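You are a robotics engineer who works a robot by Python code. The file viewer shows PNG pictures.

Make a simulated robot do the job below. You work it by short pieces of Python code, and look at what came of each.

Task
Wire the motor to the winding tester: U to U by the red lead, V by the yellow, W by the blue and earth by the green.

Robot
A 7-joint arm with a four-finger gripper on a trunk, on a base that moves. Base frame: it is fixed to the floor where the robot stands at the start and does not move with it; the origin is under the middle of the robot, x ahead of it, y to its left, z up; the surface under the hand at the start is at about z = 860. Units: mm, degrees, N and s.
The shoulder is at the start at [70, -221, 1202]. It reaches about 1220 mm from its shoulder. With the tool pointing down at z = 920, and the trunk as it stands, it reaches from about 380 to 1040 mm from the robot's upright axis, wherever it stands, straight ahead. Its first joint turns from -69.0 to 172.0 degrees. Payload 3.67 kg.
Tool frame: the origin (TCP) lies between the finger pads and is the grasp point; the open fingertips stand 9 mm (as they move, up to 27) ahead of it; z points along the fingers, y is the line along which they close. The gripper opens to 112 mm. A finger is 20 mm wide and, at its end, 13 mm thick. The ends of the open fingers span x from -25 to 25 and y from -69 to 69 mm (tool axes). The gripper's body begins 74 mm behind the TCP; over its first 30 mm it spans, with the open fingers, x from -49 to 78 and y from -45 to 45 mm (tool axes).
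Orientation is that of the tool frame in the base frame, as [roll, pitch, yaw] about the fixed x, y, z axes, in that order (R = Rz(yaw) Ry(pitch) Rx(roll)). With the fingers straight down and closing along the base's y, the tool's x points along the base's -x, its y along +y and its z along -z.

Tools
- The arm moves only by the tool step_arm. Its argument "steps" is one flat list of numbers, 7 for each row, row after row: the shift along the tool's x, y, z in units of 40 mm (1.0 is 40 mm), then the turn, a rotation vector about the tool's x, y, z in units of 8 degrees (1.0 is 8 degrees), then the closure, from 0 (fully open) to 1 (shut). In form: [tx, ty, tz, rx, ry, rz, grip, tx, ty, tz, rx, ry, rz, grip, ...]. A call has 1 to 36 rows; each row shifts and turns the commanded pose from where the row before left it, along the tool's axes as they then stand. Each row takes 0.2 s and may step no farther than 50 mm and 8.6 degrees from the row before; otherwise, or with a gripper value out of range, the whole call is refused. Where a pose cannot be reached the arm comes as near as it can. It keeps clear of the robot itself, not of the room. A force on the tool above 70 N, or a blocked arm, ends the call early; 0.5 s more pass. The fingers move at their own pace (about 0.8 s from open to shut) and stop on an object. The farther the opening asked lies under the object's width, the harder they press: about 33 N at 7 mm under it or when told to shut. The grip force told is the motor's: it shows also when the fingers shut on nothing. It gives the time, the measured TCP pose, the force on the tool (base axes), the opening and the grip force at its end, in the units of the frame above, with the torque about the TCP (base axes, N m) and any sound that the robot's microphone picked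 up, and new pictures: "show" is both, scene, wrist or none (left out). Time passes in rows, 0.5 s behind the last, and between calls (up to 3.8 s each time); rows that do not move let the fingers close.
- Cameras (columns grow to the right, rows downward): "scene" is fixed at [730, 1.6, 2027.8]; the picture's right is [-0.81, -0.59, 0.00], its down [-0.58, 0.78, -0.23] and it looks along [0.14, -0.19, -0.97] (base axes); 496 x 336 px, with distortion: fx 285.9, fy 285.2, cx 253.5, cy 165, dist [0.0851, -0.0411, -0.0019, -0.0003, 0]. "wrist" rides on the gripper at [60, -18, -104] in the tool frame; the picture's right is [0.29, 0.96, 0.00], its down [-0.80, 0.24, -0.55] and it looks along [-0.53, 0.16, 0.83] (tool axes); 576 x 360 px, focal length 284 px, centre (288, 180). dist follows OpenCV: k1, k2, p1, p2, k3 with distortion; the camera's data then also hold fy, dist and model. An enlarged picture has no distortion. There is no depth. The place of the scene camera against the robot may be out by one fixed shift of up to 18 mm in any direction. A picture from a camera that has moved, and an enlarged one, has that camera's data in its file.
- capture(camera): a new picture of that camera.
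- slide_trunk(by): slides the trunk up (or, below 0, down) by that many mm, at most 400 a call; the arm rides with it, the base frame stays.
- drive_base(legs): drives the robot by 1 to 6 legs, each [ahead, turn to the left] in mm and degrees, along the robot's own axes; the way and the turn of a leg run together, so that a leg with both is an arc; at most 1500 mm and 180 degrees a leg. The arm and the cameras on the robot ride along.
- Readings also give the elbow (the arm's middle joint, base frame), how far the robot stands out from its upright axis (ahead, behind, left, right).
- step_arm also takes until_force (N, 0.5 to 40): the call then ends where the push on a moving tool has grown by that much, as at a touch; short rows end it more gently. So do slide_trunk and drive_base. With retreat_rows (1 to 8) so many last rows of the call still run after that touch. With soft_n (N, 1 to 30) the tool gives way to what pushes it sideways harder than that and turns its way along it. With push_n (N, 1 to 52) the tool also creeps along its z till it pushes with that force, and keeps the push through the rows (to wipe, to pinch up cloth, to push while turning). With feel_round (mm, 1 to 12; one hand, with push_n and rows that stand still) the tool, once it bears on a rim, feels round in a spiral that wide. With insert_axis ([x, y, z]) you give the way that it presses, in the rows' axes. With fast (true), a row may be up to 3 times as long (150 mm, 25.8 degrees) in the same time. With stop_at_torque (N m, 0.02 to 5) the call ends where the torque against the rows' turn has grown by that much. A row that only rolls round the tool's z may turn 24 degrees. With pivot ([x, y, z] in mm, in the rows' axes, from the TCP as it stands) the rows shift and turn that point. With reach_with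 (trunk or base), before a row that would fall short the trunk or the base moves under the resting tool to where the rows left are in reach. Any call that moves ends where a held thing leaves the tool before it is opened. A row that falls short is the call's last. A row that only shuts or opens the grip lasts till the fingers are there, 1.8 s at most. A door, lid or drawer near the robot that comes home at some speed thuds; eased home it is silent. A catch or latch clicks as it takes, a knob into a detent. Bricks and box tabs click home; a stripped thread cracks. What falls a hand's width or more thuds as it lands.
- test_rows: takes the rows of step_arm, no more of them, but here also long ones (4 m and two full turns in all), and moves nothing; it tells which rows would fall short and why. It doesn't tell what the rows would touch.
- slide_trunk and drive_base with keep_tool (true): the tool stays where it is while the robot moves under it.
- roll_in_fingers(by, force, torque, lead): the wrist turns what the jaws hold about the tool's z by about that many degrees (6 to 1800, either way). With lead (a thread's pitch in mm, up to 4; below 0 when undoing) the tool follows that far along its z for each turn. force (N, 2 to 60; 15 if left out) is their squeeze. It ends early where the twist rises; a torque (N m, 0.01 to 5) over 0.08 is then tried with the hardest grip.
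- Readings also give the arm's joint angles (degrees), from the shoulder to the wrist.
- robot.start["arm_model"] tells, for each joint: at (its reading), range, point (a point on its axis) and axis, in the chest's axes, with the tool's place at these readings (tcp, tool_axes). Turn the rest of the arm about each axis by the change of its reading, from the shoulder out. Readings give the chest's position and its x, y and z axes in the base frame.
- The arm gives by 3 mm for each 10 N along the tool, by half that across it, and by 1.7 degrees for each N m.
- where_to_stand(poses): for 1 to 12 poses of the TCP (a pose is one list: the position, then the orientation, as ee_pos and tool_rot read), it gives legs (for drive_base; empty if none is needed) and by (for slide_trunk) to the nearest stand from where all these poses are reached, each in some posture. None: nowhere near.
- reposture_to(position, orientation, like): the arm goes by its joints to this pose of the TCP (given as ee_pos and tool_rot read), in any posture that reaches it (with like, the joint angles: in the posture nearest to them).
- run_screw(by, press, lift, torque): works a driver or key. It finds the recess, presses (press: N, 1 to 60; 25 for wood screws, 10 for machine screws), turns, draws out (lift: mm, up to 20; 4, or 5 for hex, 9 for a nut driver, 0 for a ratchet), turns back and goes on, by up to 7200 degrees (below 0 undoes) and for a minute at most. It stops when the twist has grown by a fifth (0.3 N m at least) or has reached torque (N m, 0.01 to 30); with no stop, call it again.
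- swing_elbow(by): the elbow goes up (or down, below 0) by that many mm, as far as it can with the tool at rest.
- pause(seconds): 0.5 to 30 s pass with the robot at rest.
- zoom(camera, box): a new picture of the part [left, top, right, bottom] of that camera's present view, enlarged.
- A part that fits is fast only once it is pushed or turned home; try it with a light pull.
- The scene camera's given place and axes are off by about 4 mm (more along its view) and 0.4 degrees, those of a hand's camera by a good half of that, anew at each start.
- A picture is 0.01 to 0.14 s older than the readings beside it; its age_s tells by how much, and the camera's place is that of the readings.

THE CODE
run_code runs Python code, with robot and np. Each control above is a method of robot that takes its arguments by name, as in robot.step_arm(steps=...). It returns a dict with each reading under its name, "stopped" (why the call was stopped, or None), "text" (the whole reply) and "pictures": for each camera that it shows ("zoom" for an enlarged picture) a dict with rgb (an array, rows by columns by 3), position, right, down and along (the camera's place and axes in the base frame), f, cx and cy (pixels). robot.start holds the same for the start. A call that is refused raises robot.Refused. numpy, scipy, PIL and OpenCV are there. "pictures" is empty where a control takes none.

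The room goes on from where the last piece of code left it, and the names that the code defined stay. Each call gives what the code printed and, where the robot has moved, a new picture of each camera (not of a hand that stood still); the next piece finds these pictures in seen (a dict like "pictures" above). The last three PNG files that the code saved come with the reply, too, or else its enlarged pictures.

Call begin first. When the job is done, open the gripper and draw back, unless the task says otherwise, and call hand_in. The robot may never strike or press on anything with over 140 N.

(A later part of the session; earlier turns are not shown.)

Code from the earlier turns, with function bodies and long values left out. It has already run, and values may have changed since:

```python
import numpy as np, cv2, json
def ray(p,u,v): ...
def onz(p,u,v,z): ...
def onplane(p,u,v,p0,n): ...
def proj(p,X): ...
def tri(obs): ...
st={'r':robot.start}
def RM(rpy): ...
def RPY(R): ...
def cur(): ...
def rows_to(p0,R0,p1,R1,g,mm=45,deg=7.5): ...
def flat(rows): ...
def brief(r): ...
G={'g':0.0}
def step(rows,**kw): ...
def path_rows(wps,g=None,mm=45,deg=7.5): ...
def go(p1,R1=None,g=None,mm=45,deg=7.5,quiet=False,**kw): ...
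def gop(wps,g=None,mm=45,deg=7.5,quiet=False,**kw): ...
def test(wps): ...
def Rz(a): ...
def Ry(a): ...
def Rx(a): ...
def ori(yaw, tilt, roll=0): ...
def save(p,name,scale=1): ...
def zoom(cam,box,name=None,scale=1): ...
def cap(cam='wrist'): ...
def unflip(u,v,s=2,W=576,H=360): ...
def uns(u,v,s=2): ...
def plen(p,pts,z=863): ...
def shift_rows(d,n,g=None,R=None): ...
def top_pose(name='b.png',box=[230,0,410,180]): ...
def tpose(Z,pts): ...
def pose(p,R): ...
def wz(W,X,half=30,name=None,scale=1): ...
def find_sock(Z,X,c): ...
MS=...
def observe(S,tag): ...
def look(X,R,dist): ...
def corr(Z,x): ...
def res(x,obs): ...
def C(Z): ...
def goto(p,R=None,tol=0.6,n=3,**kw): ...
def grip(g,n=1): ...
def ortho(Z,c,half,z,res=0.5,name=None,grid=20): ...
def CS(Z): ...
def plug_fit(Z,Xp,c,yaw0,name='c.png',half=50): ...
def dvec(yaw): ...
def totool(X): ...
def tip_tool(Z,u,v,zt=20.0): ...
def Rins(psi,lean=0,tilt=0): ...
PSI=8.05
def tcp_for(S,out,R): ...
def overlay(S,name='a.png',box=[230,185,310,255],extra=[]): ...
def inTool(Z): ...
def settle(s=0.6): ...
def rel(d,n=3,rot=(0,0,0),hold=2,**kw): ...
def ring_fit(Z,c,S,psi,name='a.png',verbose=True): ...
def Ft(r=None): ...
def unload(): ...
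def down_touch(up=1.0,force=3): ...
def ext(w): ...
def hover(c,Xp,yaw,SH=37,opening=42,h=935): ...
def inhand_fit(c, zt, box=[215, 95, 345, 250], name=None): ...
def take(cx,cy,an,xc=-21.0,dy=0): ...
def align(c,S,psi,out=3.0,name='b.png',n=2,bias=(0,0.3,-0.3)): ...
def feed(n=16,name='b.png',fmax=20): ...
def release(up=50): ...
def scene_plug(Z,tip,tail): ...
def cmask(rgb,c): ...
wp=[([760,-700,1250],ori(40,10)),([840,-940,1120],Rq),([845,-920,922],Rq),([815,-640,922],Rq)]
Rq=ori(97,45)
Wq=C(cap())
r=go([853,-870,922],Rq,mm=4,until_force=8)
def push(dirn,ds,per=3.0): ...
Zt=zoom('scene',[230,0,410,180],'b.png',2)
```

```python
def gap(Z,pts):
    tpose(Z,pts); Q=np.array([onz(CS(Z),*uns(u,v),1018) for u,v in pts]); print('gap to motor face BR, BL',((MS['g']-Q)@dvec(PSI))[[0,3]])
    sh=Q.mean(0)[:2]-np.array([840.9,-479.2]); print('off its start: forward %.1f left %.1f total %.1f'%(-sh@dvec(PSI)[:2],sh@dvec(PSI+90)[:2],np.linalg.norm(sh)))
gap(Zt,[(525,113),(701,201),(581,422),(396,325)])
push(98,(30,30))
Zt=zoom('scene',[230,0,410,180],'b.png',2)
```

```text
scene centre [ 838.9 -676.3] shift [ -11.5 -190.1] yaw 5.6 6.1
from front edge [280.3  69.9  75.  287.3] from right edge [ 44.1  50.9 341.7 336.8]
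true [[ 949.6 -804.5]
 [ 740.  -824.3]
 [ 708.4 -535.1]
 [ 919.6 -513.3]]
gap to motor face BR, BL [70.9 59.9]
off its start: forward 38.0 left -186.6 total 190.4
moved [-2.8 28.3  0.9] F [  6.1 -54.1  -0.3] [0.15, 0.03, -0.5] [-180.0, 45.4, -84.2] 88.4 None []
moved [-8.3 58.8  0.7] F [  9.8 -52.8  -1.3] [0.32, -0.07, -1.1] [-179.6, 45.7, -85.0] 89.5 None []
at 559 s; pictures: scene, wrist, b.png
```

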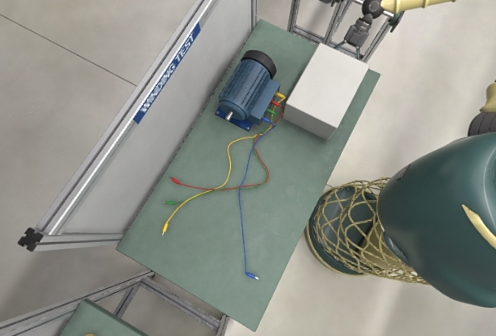

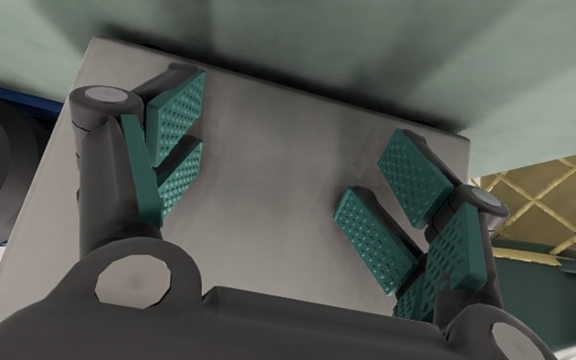

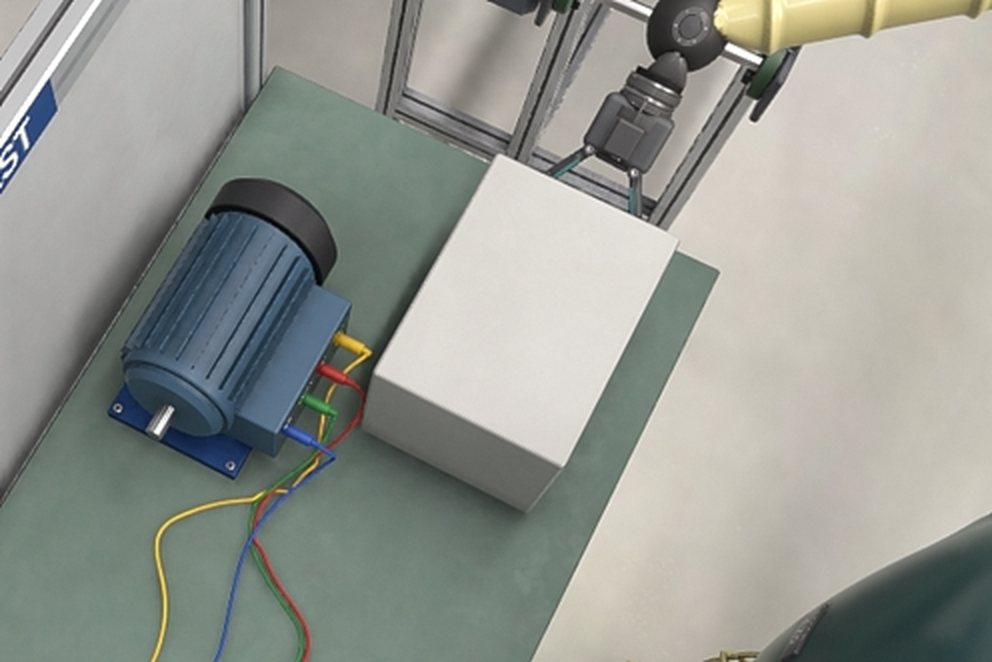

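```python
gap(Zt,[(499,153),(679,241),(561,467),(372,372)])
push(96.5,(35,35))
Zt=zoom('scene',[230,0,410,180],'b.png',2)
```

```text
scene centre [ 831.4 -620.4] shift [ -19.  -134.2] yaw 6.8 7.0
from front edge [283.3  71.1  72.1 284.7] from right edge [102.5 106.  395.2 395.4]
true [[ 945.2 -746.1]
 [ 734.3 -769.5]
 [ 698.8 -482.5]
 [ 909.6 -455.4]]
gap to motor face BR, BL [67.2 61.7]
off its start: forward 37.6 left -130.2 total 135.5
moved [-3.3 36.2  0.4] F [ 15.5 -46.9  -3. ] [0.26, 0.02, -1.73] [-179.7, 46.1, -86.2] 89.5 None []
moved [-7.5 70.2 -2.9] F [ 20.9 -46.1  -6.5] [0.25, 0.42, -1.78] [179.3, 45.7, -86.8] 92.8 None []
at 565 s; pictures: scene, wrist, b.png
```

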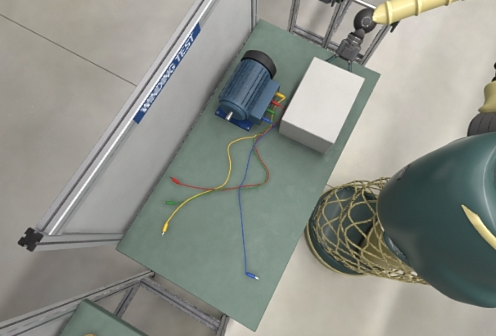

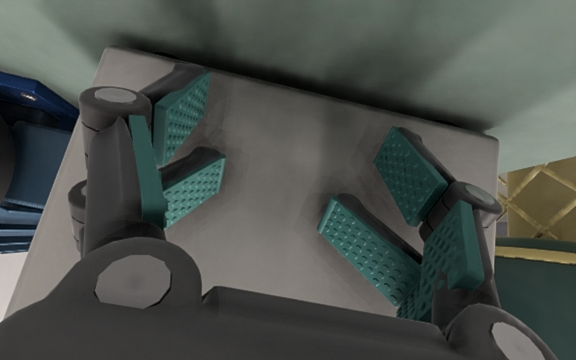

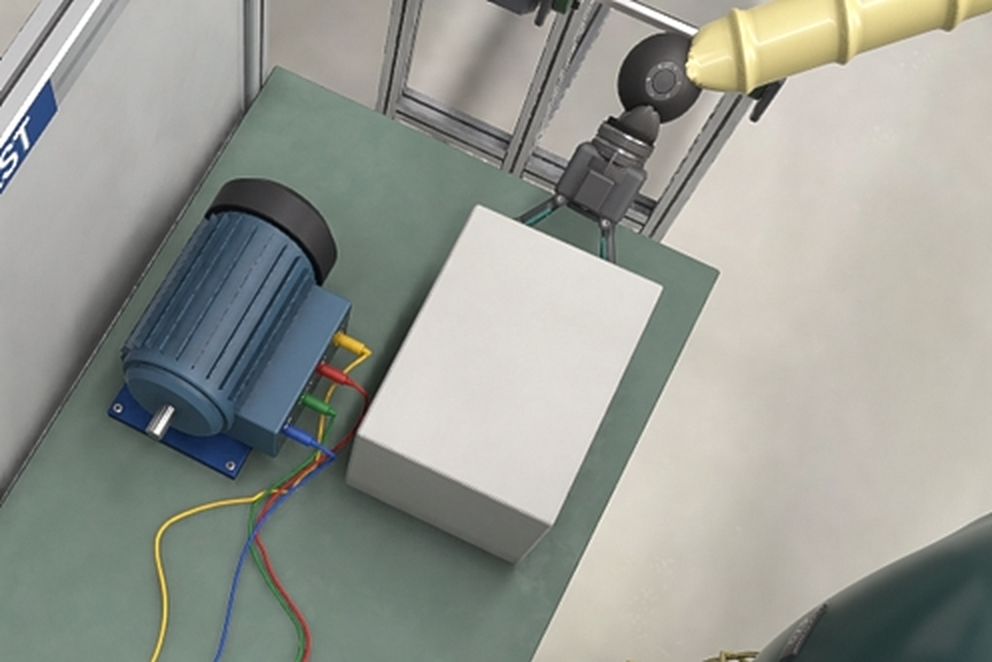

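```python
gap(Zt,[(477,204),(663,287),(552,526),(355,436)])
r=step(shift_rows(-dvec(97)*40,8)); brief(r)
```

```text
scene centre [ 811.1 -558.7] shift [-39.3 -72.5] yaw 9.5 9.2
from front edge [276.6  64.   53.6 267.4] from right edge [169.6 163.4 455.4 465.6]
true [[ 930.  -680.4]
 [ 720.  -713.5]
 [ 672.8 -425.1]
 [ 883.5 -388. ]]
gap to motor face BR, BL [72.9 78. ]
off its start: forward 49.1 left -66.3 total 82.5
t 567.1 pos [ 832.1 -752.6  921.9] rot [-179.8   45.5  -82.6] F [-0.1 -1.1 -0.4] T [-0.02, 0.02, 0.02] w 97.0 gf 6.9 stop stopped in row 8: the held thing left the tool; the commanded pose is now the measured one
   J [122.9, 71.2, 36.2, 109.1, -36.5, -56.7, -92.3] elbow [455.8, -1092.2, 1277.0] trunk [-647.0, 193.0]
at 567 s; pictures: scene, wrist
```

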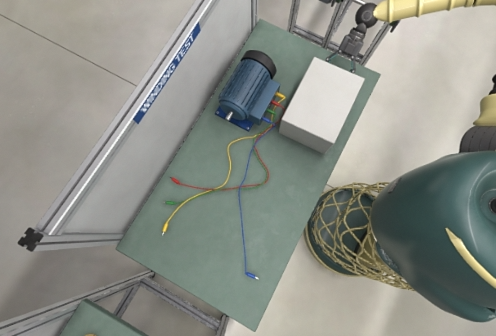

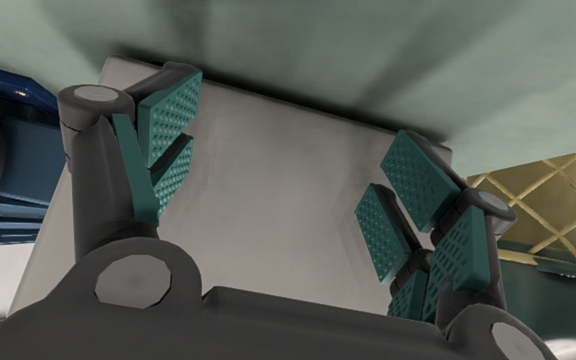

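```python
Rq=ori(96,45)
r=go([835,-772,922],Rq,mm=8)
r=go([805,-775,922],Rq,mm=10)
r=go([803,-735,922],Rq,mm=4,until_force=8)
push(87,(35,25))
Zt=zoom('scene',[230,0,410,180],'b.png',2)
```

```text
t 569.0 pos [ 836.3 -770.5  920.6] rot [179.8  44.5 -84. ] F [-0.7 -0.2  0.4] T [0.0, -0.01, 0.0] w 84.0 gf 0.0 stop None
   J [123.5, 72.3, 35.6, 107.2, -36.8, -58.4, -93.0] elbow [444.6, -1096.0, 1268.7] trunk [-647.0, 193.0]
t 570.4 pos [ 805.4 -774.2  923.3] rot [179.7  45.2 -84.6] F [0.1 0.2 0.9] T [-0.01, 0.0, -0.03] w 84.0 gf 0.1 stop None
   J [126.9, 77.1, 33.7, 110.9, -40.3, -59.5, -90.4] elbow [408.5, -1107.7, 1255.7] trunk [-647.0, 193.0]
t 572.7 pos [ 803.8 -747.3  921.9] rot [-179.9   44.6  -83.4] F [ 1.1 -7.4 -1.1] T [-0.01, -0.03, 0.4] w 84.6 gf 1.1 stop stopped in row 9: the force on the tool changed by as much as was asked; the commanded pose now lies on the row's line, as far along as the tool got
   J [126.3, 74.8, 33.7, 113.0, -40.3, -56.5, -89.4] elbow [422.7, -1103.0, 1267.8] trunk [-647.0, 193.0]
moved [-1.2 22.8  3.5] F [  2.7 -10.7  -3.6] [-0.04, 0.05, -0.35] [179.8, 44.1, -80.7] 83.8 stopped in row 13: the force on the tool passed its limit at 86 N (the readings are from after the stop); the commanded pose is now the measured one []
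at 576 s; hardest force stop 86 N; pictures: scene, wrist, b.png
```

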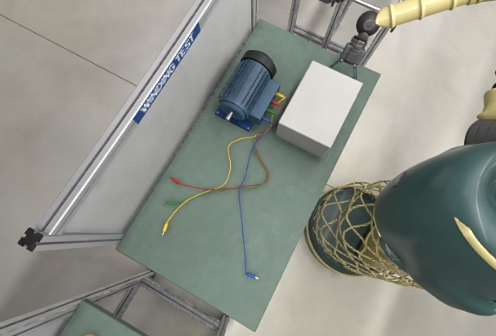

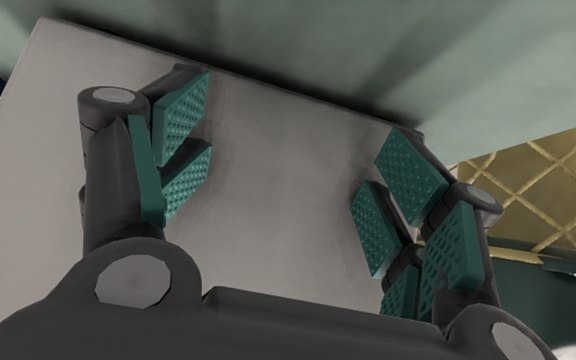

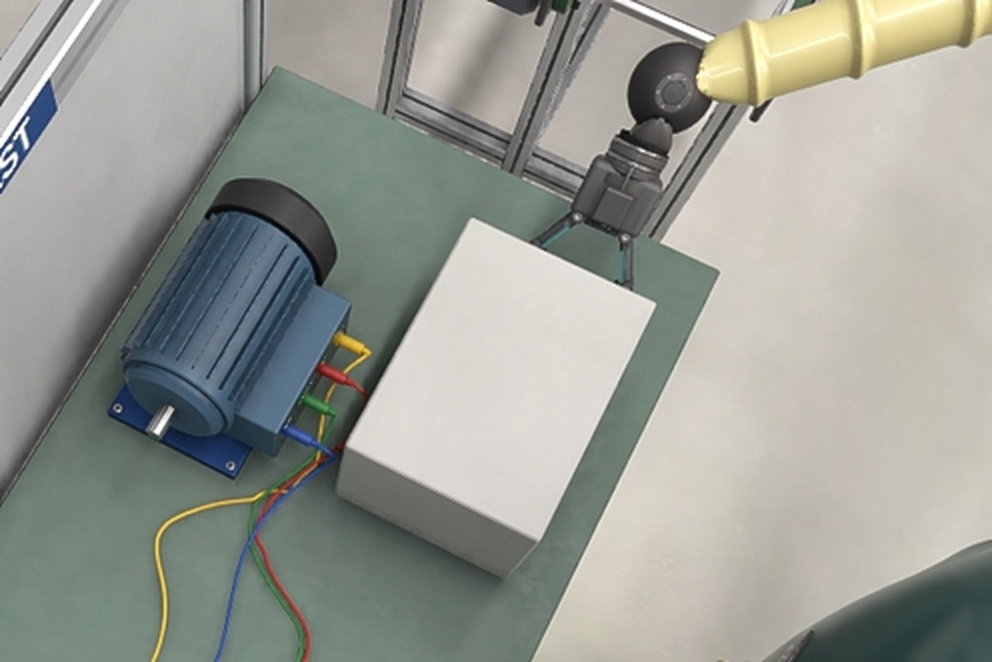

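```python
gap(Zt,[(471,218),(656,303),(539,541),(346,447)])
Zq=zoom('scene',[255,85,315,155],'a.png',2)
print(st['r']['text'])
```

```text
scene centre [ 809.8 -540.4] shift [-40.6 -54.2] yaw 8.5 8.2
from front edge [274.7  62.9  58.2 269.8] from right edge [187.7 183.7 475.5 480.4]
true [[ 925.9 -662.7]
 [ 716.3 -693.4]
 [ 674.8 -404.5]
 [ 884.1 -373. ]]
gap to motor face BR, BL [74.5 75.4]
off its start: forward 47.8 left -48.0 total 67.7
t: 575.9
ee_pos: [802.6, -724.5, 925.4]
tool_rot: [179.8, 44.1, -80.7]
wrist_force: [2.7, -10.7, -3.6]
ft_torque: [-0.04, 0.05, -0.35]
grip_width: 83.8
grasp_force: 2.6
joint angles: [126.1, 69.1, 34.0, 115.9, -40.3, -53.1, -86.5]
elbow: [462.3, -1086.1, 1294.6]
joints allow a turn about the tool's z of: [350.0, -80.0]
trunk travel left (down, up): [-647.0, 193.0]
robot x, y, heading: [232.4, -375.8, -1.7]
stands out: [674.0, 280.0, 301.0, 833.0]
chest position: [232.6, -415.7, 1200.8]
chest axes: [[0.9995, -0.0317, -0.0018], [0.0318, 0.999, 0.0305], [0.0009, -0.0306, 0.9995]]
stops so far: 1, the hardest at 86 N
stopped in row 13: the force on the tool passed its limit at 86 N (the readings are from after the stop); the commanded pose is now the measured one
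at 576 s; pictures: a.png
```

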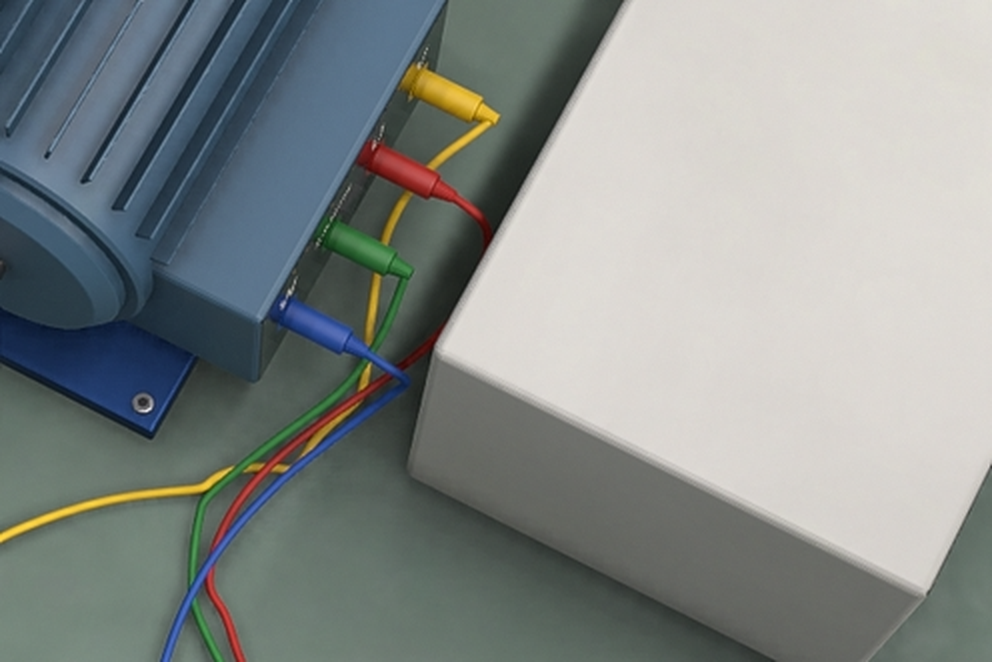

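```python
for i in range(2):
    r=settle(1.5); print(r['ee_pos'],r['wrist_force'],r['chest position'],r['chest axes'],r['robot x, y, heading'])
```

```text
[800.0, -732.2, 923.2] [-0.2, -0.3, 0.1] [234.0, -378.3, 1199.5] [[0.9994, -0.0344, 0.0001], [0.0344, 0.9994, -0.0004], [-0.0001, 0.0004, 1.0]] [234.1, -379.4, -2.1]
[799.0, -734.8, 922.7] [-0.3, 0.3, -0.2] [234.5, -379.5, 1199.1] [[0.9994, -0.0346, -0.0001], [0.0346, 0.9994, 0.0006], [0.0001, -0.0006, 1.0]] [234.1, -379.4, -2.1]
at 579 s; pictures: scene, wrist
```

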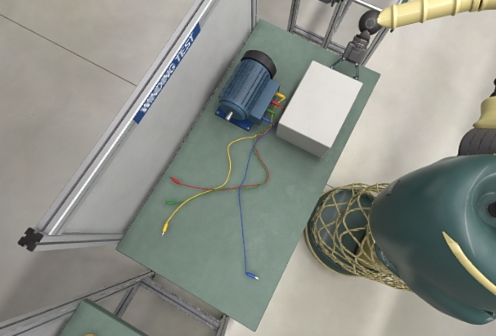

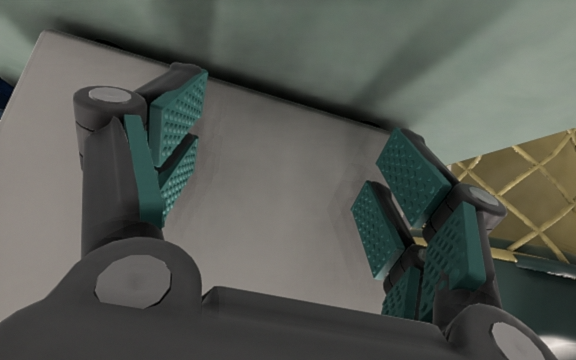

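```python
r=go([802,-750,925],ori(96,45),mm=6)
r=robot.swing_elbow(by=350); st['r']=r; brief(r); print(r['stands out'],r['chest axes'])
test([([803,-670,922],ori(96,45))])
```

```text
t 580.0 pos [ 804.8 -750.3  924.9] rot [-180.   45.  -84.] F [-0.6  1.1 -0.1] T [0.02, 0.03, -0.02] w 83.8 gf 0.0 stop None
   J [126.8, 74.8, 33.1, 112.7, -39.4, -56.6, -89.7] elbow [423.4, -1103.0, 1266.1] trunk [-647.0, 193.0]
t 583.5 pos [ 804.5 -750.4  925.4] rot [-179.9   45.   -84. ] F [-1.1 -0.2  0.8] T [0.0, -0.01, 0.03] w 83.8 gf 0.1 stop None
   J [136.6, 21.7, -18.9, 112.8, 40.6, -57.2, -160.0] elbow [644.6, -816.2, 1523.2] trunk [-647.0, 193.0]
[667.0, 280.0, 300.0, 573.0] [[0.9994, -0.0348, 0.0], [0.0348, 0.9994, 0.0013], [-0.0001, -0.0013, 1.0]]
every row is in reach
at 584 s; pictures: scene, wrist
```

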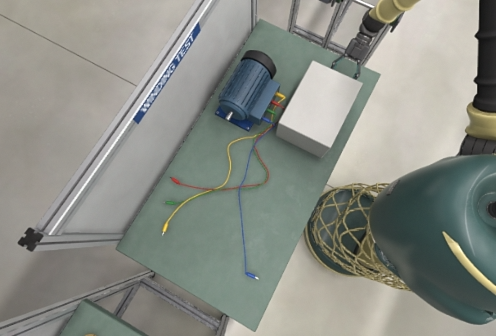

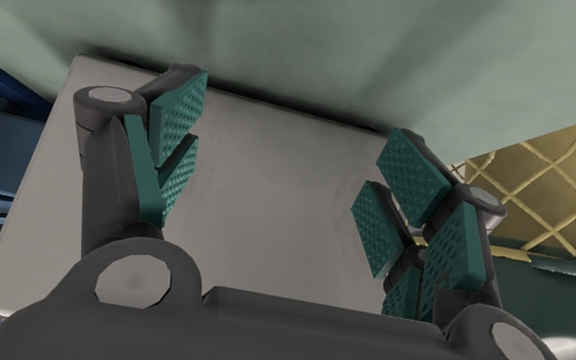

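```python
def lean(r): 
    a=np.array(r['chest axes']); return np.degrees(np.arccos(min(1,a[2,2]))),np.degrees(a[2,:2])
def push(dirn,ds,per=1.5,maxlean=1.2):
    p0=cur()[0]; d_=dvec(dirn)
    for d in ds:
        r=step(shift_rows(d_*d,int(np.ceil(d/per)))+[[0,0,0,0,0,0,G['g']]]*2)
        F=np.array(r['wrist_force']); L=lean(r)[1]; print('moved',np.array(r['ee_pos'])-p0,'F',F,r['ft_torque'],'lean',np.round(L,2).tolist(),r['stopped'],[l for l in r['text'].split('\n') if 'heard' in l])
        if r['stopped'] or np.linalg.norm(F)>60 or np.abs(L).max()>maxlean: return False
    return True
r=go([803,-720,923],ori(96,45),mm=3,until_force=8)
push(88,(8,6,6,6,6,6,6))
Zt=zoom('scene',[230,0,410,180],'b.png',2)
```

```text
t 586.4 pos [ 802.3 -726.2  923.5] rot [179.8  45.1 -83.5] F [-0.6 -3.2  1. ] T [0.08, 0.08, 0.15] w 83.8 gf 0.9 stop stopped in row 11: the force on the tool changed by as much as was asked; the commanded pose now lies on the row's line, as far along as the tool got
   J [138.0, 25.9, -13.9, 114.3, 34.9, -52.1, -154.3] elbow [625.4, -849.7, 1520.2] trunk [-647.0, 193.0]
moved [-0.2  2.1  1.2] F [ -1.7 -18.9  -1.2] [0.02, -0.09, 1.05] lean [0.02, -0.13] None []
moved [-0.1  2.3  1.1] F [ -0.8 -25.   -0.3] [-0.06, -0.06, 1.0] lean [0.01, -0.62] None []
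moved [ 1.3  1.9 -0.9] F [ -2.6 -35.6   0.8] [0.04, -0.03, 1.22] lean [-0.05, -1.82] None []
at 591 s; pictures: scene, wrist, b.png
```

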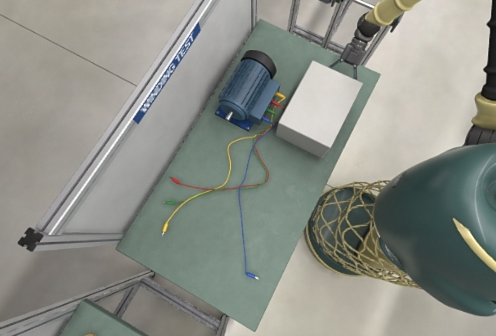

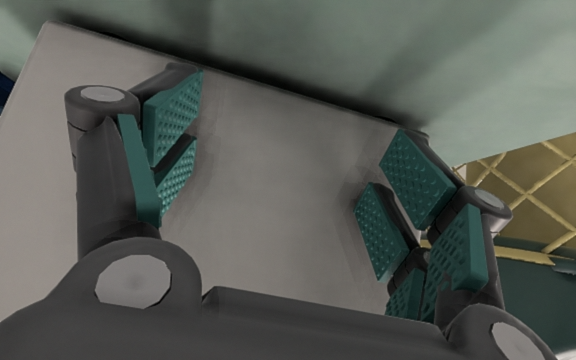

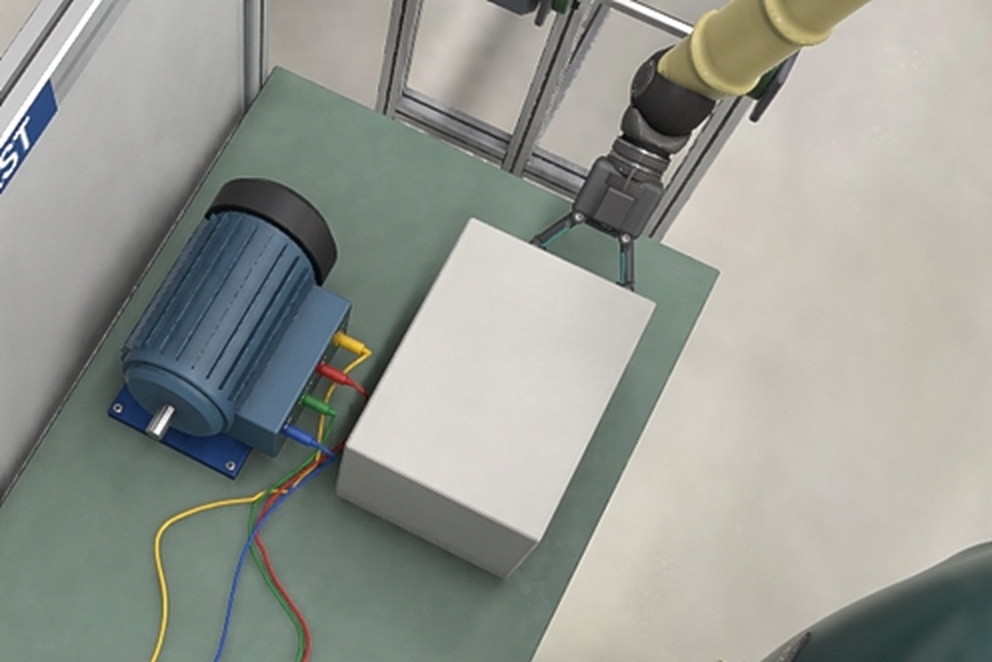

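```python
push(88,(4,4,4,5,5,6,6,6,6),maxlean=2.4)
Zt=zoom('scene',[230,0,410,180],'b.png',2)
```

```text
moved [-0.2  0.   0.3] F [  3.3 -45.1  -0.5] [0.07, -0.09, 1.27] lean [-0.07, -3.25] None []
at 592 s; pictures: scene, wrist, b.png
```

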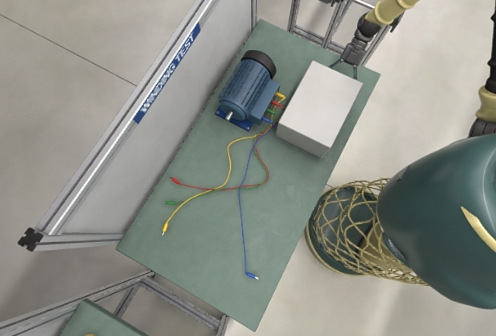

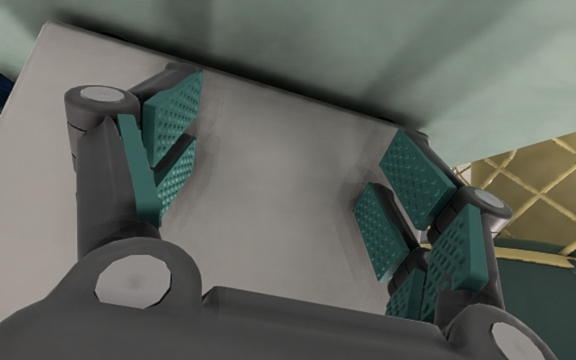

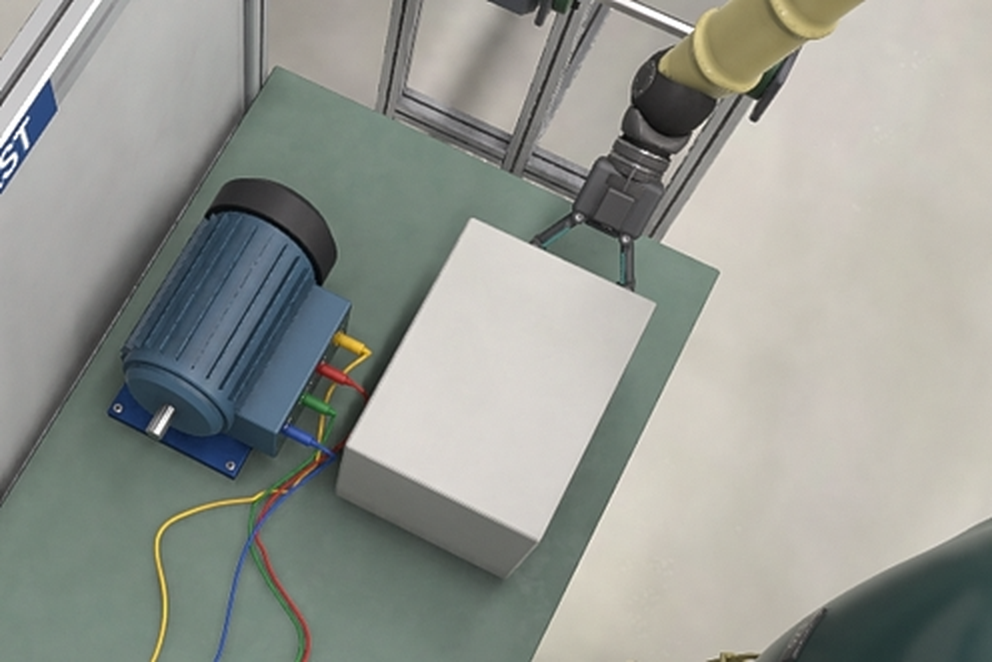

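```python
push(88,(2,2,2,3,4,5,6,6,6,6),per=1.0,maxlean=4.0)
Zt=zoom('scene',[230,0,410,180],'b.png',2)
```

```text
moved [-0.9  3.   0.8] F [  1.5 -48.9  -0.3] [0.08, -0.08, 1.21] lean [-0.08, -3.35] None []
moved [-0.8  3.1  0.7] F [ -0.8 -51.9   0.6] [0.17, -0.05, 1.22] lean [-0.1, -3.39] None []
moved [-0.6  3.3  0.6] F [ -1.7 -56.3  -0.1] [0.13, -0.06, 1.28] lean [-0.1, -3.43] None []
moved [0.5 8.6 2. ] F [ -1.6 -54.1  -0.8] [0.08, -0.09, 1.28] lean [-0.1, -3.41] None []
moved [ 0.9 11.3  1. ] F [ -1.7 -55.2   0.2] [0.22, 0.06, 1.28] lean [-0.11, -3.41] None []
moved [ 1.8 18.   2.6] F [  0.1 -54.8   0.6] [0.15, 0.1, 1.35] lean [-0.1, -3.4] None []
moved [ 0.8 23.4  1.7] F [ -0.9 -53.6   0.5] [0.27, 0.3, 1.62] lean [-0.1, -3.4] None []
moved [ 1.8 28.7  1.3] F [ -1.4 -58.1  -0.1] [0.28, 0.14, 1.83] lean [-0.11, -3.44] None []
moved [ 2.5 34.3  1.5] F [ -4.5 -59.    0.2] [0.25, 0.35, 2.13] lean [-0.12, -3.44] None []
moved [ 1.4 41.2  2.5] F [ -4.6 -58.6   0.4] [0.22, 0.18, 2.49] lean [-0.13, -3.44] None []
at 606 s; pictures: scene, wrist, b.png
```

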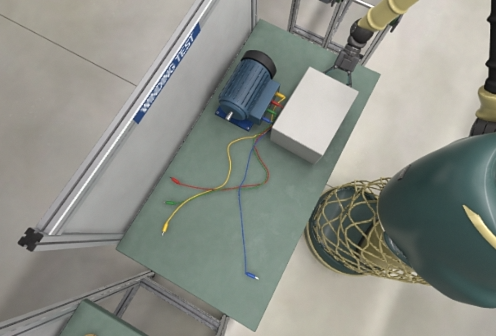

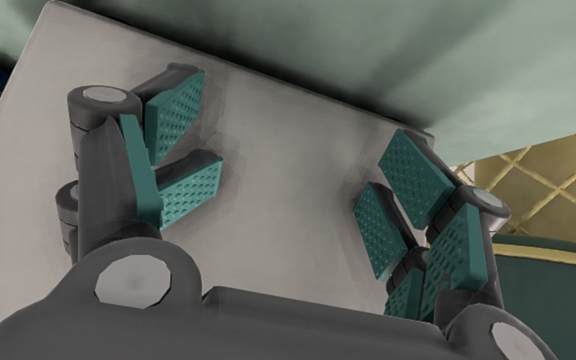

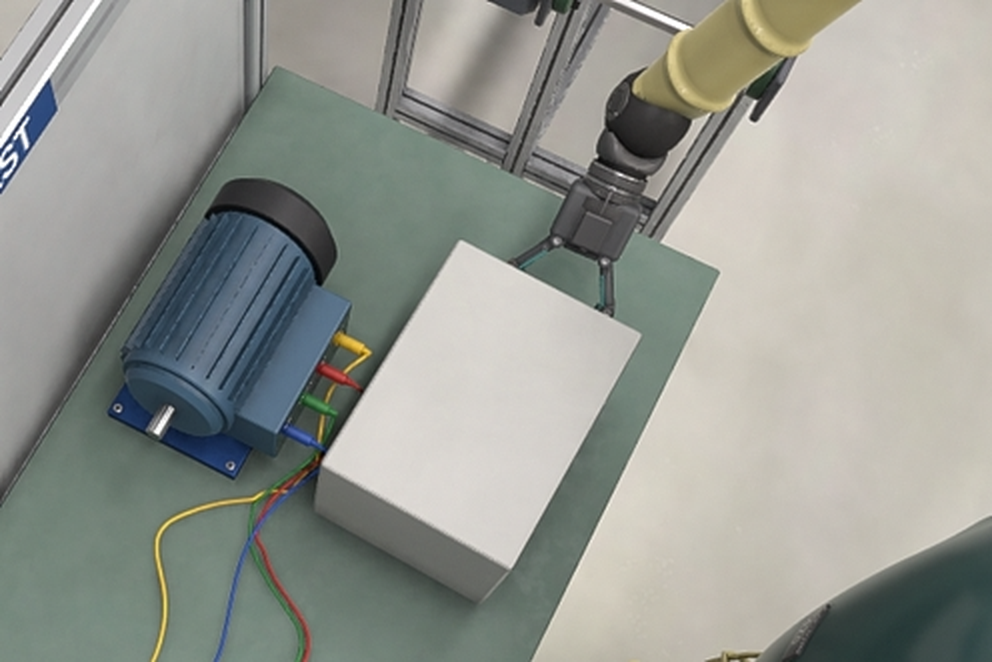

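```python
gap(Zt,[(461,240),(641,335),(511,570),(321,465)])
for i in range(12):
    r=step(shift_rows(-dvec(88)*3,3)+[[0,0,0,0,0,0,G['g']]]*3); print(np.array(r['wrist_force']),np.round(lean(r)[1],2).tolist(),r['stopped'])
    if r['stopped'] or abs(r['wrist_force'][1])<2: break
```

```text
scene centre [ 810.5 -505.5] shift [-39.9 -19.3] yaw 5.3 5.5
from front edge [272.4  61.6  69.4 282.7] from right edge [216.2 224.5 515.5 509.5]
true [[ 920.  -634.7]
 [ 709.8 -653.1]
 [ 680.8 -363.5]
 [ 893.2 -342.5]]
gap to motor face BR, BL [76.5 62.1]
off its start: forward 42.3 left -13.5 total 44.3
[ -3.8 -54.7   0.8] [-0.12, -3.39] None
[ -3.2 -45.6   2.6] [-0.12, -3.29] None
[ -5.5 -40.1   3.3] [-0.12, -3.08] None
[ -5.9 -36.4   5.3] [-0.1, -2.48] None
[ -8.3 -31.4   1.8] [-0.07, -1.59] None
[ -7.6 -27.2   2.6] [-0.03, -0.45] None
[ -2.9 -13.3   3.4] [-0.01, -0.09] None
[-1.4 -8.7  2.6] [0.0, -0.07] None
[ 1.7 -3.   1.1] [0.01, -0.06] stopped in row 5: the held thing left the tool; the commanded pose is now the measured one
at 618 s; pictures: scene, wrist
```

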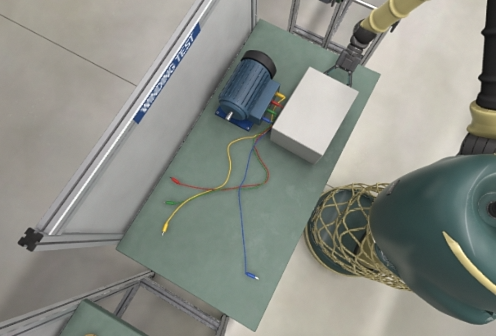

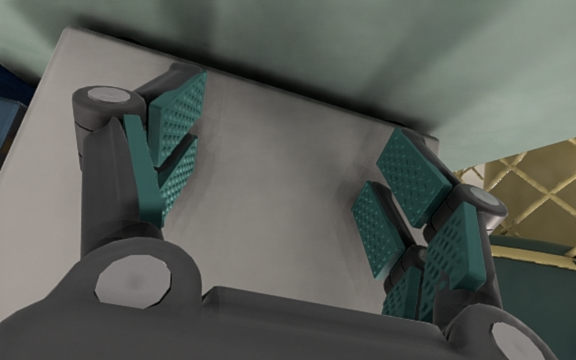

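```python
r=go([803,-730,930],None,mm=8)
wp=[([803,-760,1150],None),([780,-650,1280],ori(60,15))]
test(wp); r=gop(wp)
r=robot.reposture_to(position=[750,-390,1300],orientation=[180,0,178],like=[162,19,47,116,-28,-68,56]); st['r']=r; brief(r)
Zt=zoom('scene',[230,0,410,180],'b.png',2)
```

```text
t 619.8 pos [ 801.3 -728.3  930.2] rot [-179.9   44.9  -83.6] F [-0.7  0.3  0.5] T [-0.01, 0.02, 0.0] w 83.4 gf 0.0 stop None
   J [139.0, 26.3, -14.1, 114.6, 34.3, -52.0, -153.7] elbow [617.4, -852.9, 1524.0] trunk [-647.0, 193.0]
every row is in reach
t 627.5 pos [ 779.7 -650.1 1279.2] rot [ 179.9   15.1 -120.3] F [-0.1 -0.7 -0.3] T [0.02, 0.0, 0.02] w 83.4 gf 0.0 stop None
   J [144.0, 63.7, 64.7, 121.8, -56.7, -84.1, -6.2] elbow [445.6, -1057.1, 1401.5] trunk [-647.0, 193.0]
t 631.8 pos [ 748.7 -390.4 1299.9] rot [179.8   0.3 178.1] F [ 0.9  0.1 -0.5] T [-0.02, 0.03, 0.01] w 83.4 gf 0.0 stop None
   J [159.9, 21.0, 50.8, 115.8, -30.8, -69.7, 59.3] elbow [486.8, -770.6, 1657.6] trunk [-647.0, 193.0]
at 632 s; pictures: scene, wrist, b.png
```

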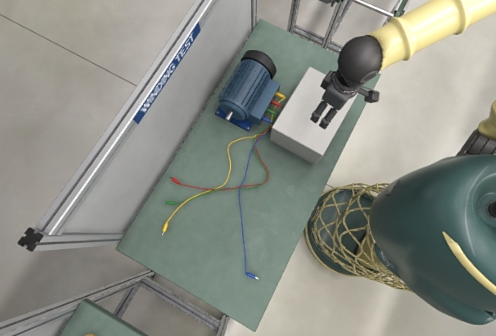

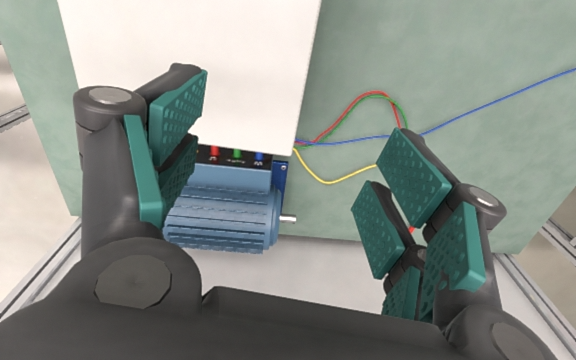

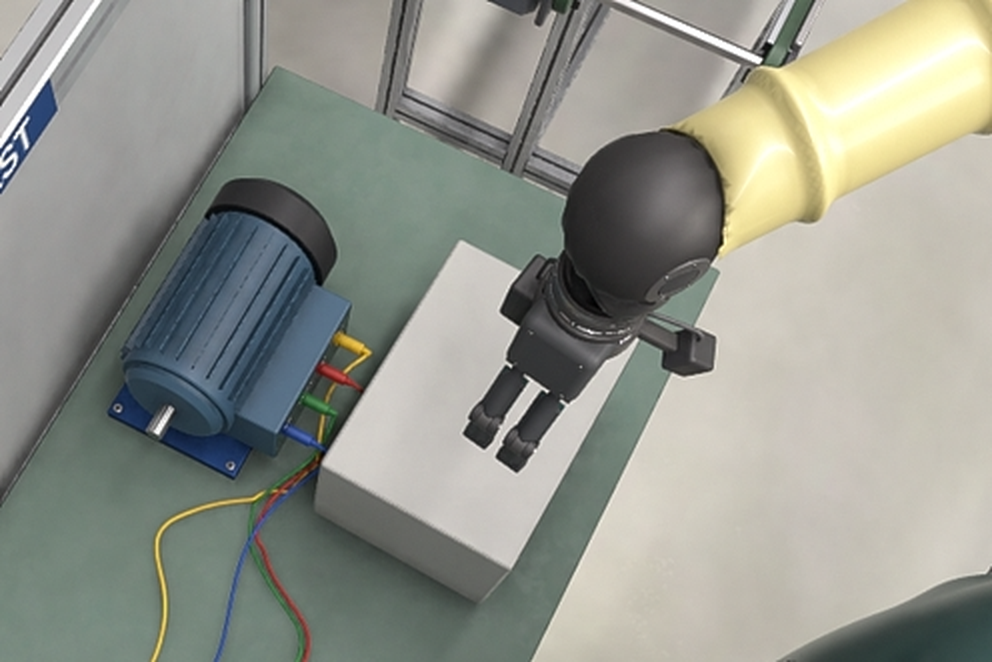

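```python
x,y,h=st['r']['robot x, y, heading']; d=np.array([195,-20])-[x,y]; a=np.degrees(np.arctan2(d[1],d[0])); print(x,y,h,a,np.linalg.norm(d))
assert st['r']['ee_pos'][2]>1250
r=robot.drive_base(legs=[[0,float(a-180-h)],[-float(np.linalg.norm(d)),0],[0,float(180-a)]]); st['r']=r; print(r['text'])
Zt=zoom('scene',[230,0,410,180],'b.png',2)
```

```text
234.1 -379.6 -2.1 96.20550186968468 361.7194631202474
t: 641.2
ee_pos: [705.4, -8.4, 1299.9]
tool_rot: [-180.0, -0.1, -179.5]
wrist_force: [-0.6, 0.8, 0.2]
ft_torque: [0.06, -0.02, -0.02]
grip_width: 83.4
grasp_force: 0.1
joint angles: [159.9, 20.9, 50.7, 115.6, -30.5, -70.0, 59.0]
elbow: [454.2, -395.4, 1655.1]
trunk travel left (down, up): [-647.0, 193.0]
robot x, y, heading: [188.4, -19.1, 0.6]
stands out: [577.0, 280.0, 300.0, 471.0]
chest position: [190.6, -18.5, 1199.3]
chest axes: [[1.0, 0.0068, 0.0], [-0.0068, 1.0, 0.0006], [0.0, -0.0006, 1.0]]
stops so far: 1, the hardest at 86 N
at 641 s; pictures: scene, wrist, b.png
```

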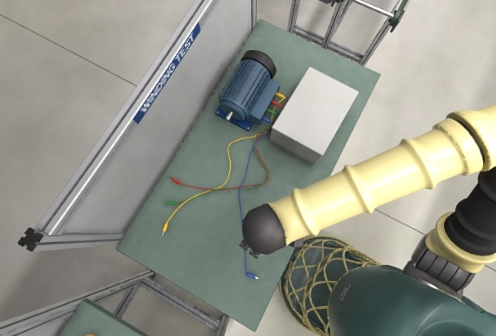

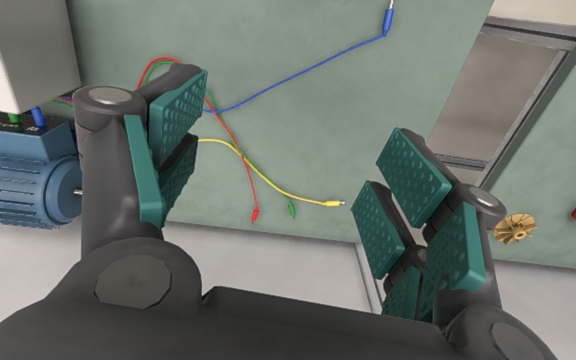

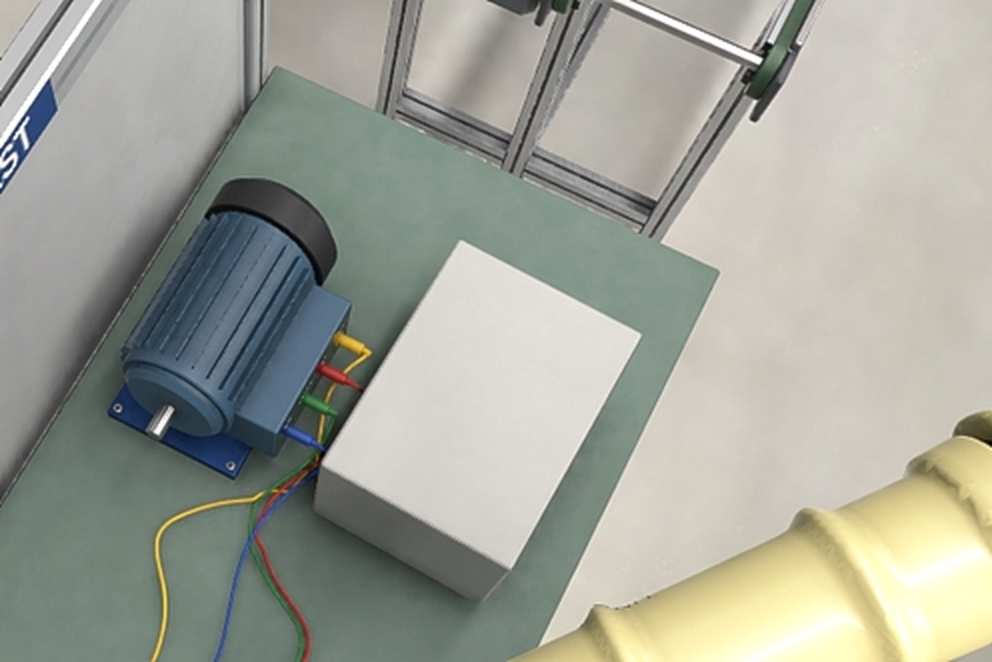

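```python
Z0=zoom('scene',[200,40,360,170])
Q0=np.array([onz(CS(Z0),u,v,1018) for u,v in [(298,61.5),(420,127),(325,288),(196,213)]]); print(Q0,Q0.mean(0))
def gap(Z,pts):
    Q=np.array([onz(CS(Z),*uns(u,v),1018) for u,v in pts]); print('gap to motor face BR, BL',((MS['g']-Q)@dvec(PSI))[[0,3]])
    sh=(Q-Q0).mean(0); b=(Q[2]-Q[1])+(Q[3]-Q[0]); print('off its start: forward %.1f left %.1f total %.1f'%(-sh@dvec(PSI),sh@dvec(PSI+90),np.linalg.norm(sh)),'corners',np.linalg.norm(Q-Q0,axis=1),'yaw %.1f'%np.degrees(np.arctan2(-b[0],b[1])))
    return Q
gap(Zt,[(461,240),(641,335),(511,570),(321,465)])
Rq=ori(0,35)
wp=[([640,-400,1200],ori(0,10)),([620,-600,1080],Rq),([630,-618,948],Rq),([700,-615,948],Rq)]
test(wp)
```

```text
[[ 957.1 -618.5 1018. ]
 [ 747.6 -635.5 1018. ]
 [ 723.5 -342.2 1018. ]
 [ 938.  -325.6 1018. ]] [ 841.5 -480.5 1018. ]
gap to motor face BR, BL [76.5 62.1]
off its start: forward 42.7 left -12.1 total 44.4 corners [40.5 41.7 47.7 47.9] yaw 5.5
every row is in reach
at 641 s; pictures: scene, wrist, 637_zoom.png
```

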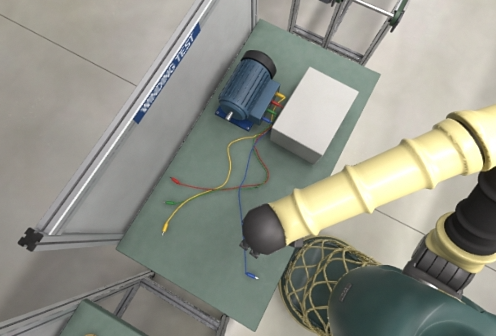

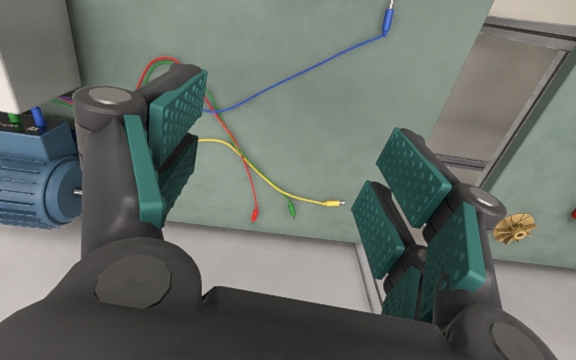

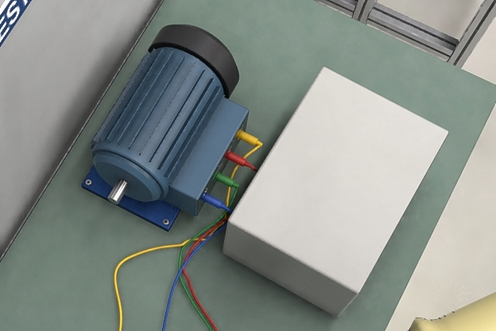

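```python
Rq=ori(3,35)
r=gop([([640,-400,1200],ori(0,10)),([620,-570,1080],Rq),([635,-579,948],Rq)],g=0.93)
Wq=C(cap()); save(Wq,'a.png',1.5)
r=go([685,-575,948],Rq,mm=3,until_force=6)
push(6,(5,4,3,3,3,3),per=1.0,maxlean=1.5)
Zt=zoom('scene',[230,0,410,180],'b.png',2)
```

```text
t 645.8 pos [ 637.2 -579.9  946.8] rot [ 180.    35.1 -177. ] F [-0.7 -0.2  0. ] T [0.03, 0.03, 0.0] w 8.8 gf 0.1 stop None
   J [143.3, 133.5, 51.9, 137.6, -115.3, -83.0, 7.6] elbow [82.0, -637.0, 915.5] trunk [-647.0, 193.0]
t 648.4 pos [ 660.  -575.7  949.2] rot [-179.9   35.1 -176.9] F [-0.1 -0.3 -0.3] T [0.02, 0.04, 0.02] w 8.8 gf 0.0 stop stopped in row 11: the force on the tool changed by as much as was asked; the commanded pose now lies on the row's line, as far along as the tool got
   J [145.0, 130.3, 49.1, 136.1, -115.9, -82.1, 10.0] elbow [103.8, -655.7, 926.2] trunk [-646.0, 194.0]
moved [ 0.4  0.2 -0.1] F [-13.8  -2.2  -0.9] [0.06, 0.14, 0.07] lean [-0.05, -0.05] None []
moved [0.5 0.4 0. ] F [-24.6  -2.8   0.7] [0.05, 0.2, 0.18] lean [-0.1, -0.05] None []
moved [1.5 0.2 0.7] F [-38.6  -1.6  -1.2] [0.05, 0.34, 0.36] lean [-0.15, -0.06] None []
moved [1.7 0.3 0.9] F [-45.5  -2.9  -1.7] [0.05, 0.46, 0.45] lean [-0.19, -0.06] None []
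moved [4.3 0.2 0.5] F [-48.   -3.6  -1.7] [0.04, 0.44, 0.41] lean [-0.19, -0.06] None []
moved [8.7 1.7 1.6] F [-42.3  -3.7  -1.8] [0.14, 0.37, 0.25] lean [-0.17, -0.06] None []
at 656 s; pictures: scene, wrist, a.png, b.png
```

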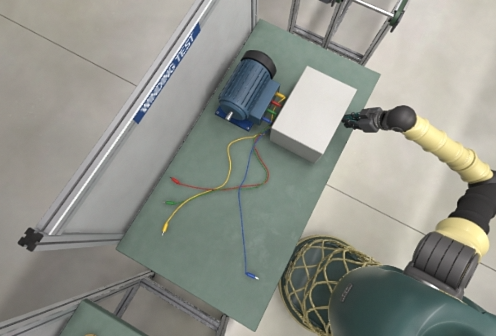

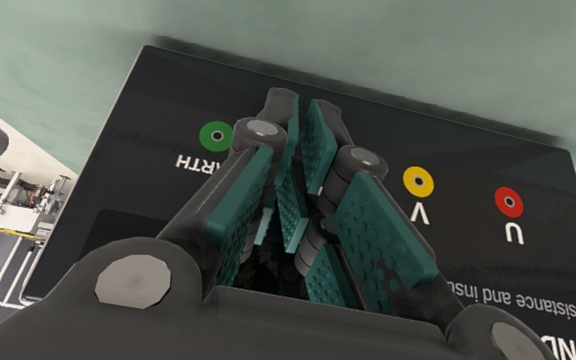

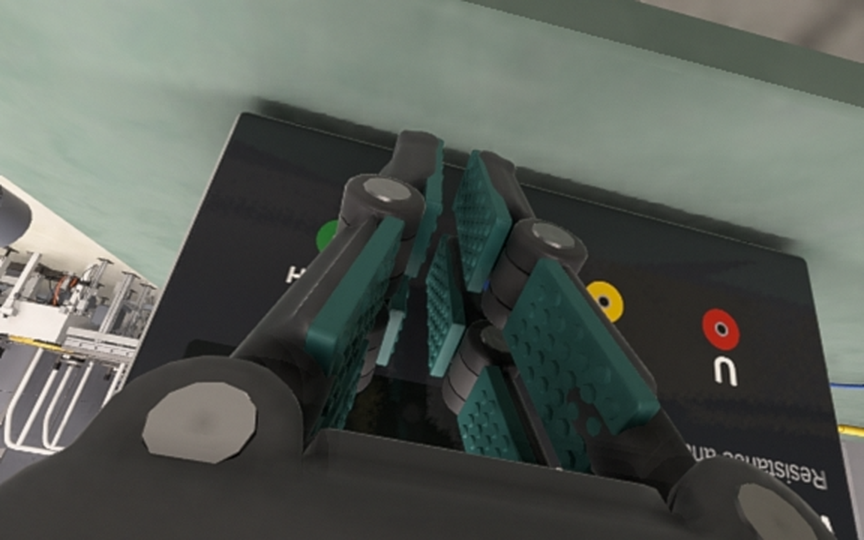

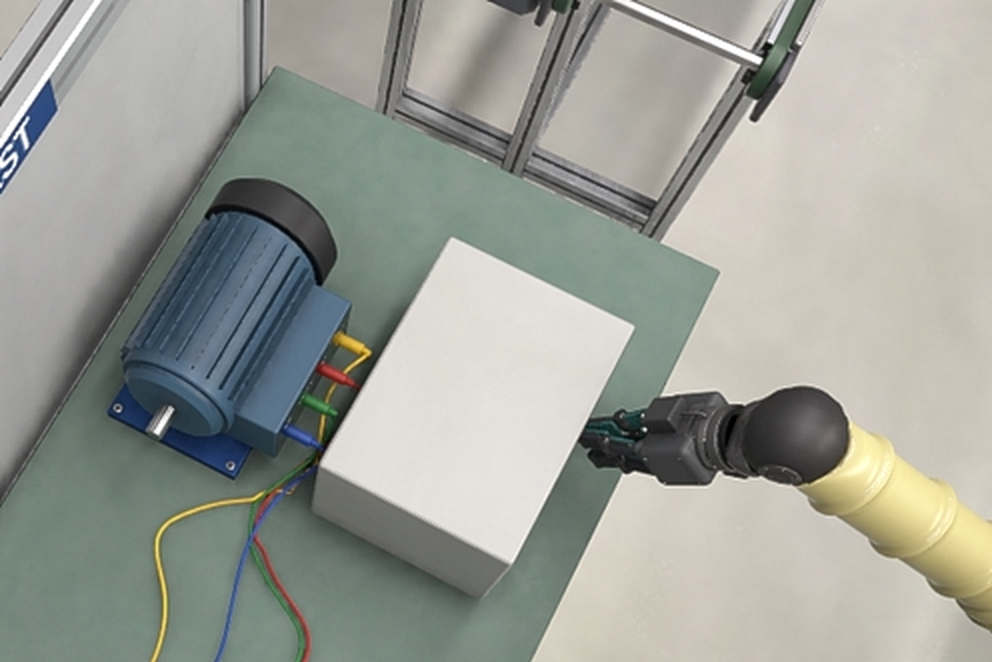

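```python
Q=gap(Zt,[(452,237),(634,326),(511,565),(319,466)])
r=step(shift_rows(-dvec(6)*40,14)); brief(r)
```

```text
gap to motor face BR, BL [66.6 60.9]
off its start: forward 36.8 left -14.0 total 39.3 corners [30.7 34.6 47.3 46.2] yaw 7.1
t 659.5 pos [ 640.8 -578.1  946.9] rot [ 179.8   34.8 -177.3] F [-0.4 -0.6  0.7] T [0.03, 0.01, 0.01] w 7.9 gf 0.1 stop None
   J [143.1, 132.6, 51.5, 137.4, -115.2, -82.7, 8.5] elbow [84.8, -640.2, 920.9] trunk [-646.0, 194.0]
at 659 s; pictures: scene, wrist
```

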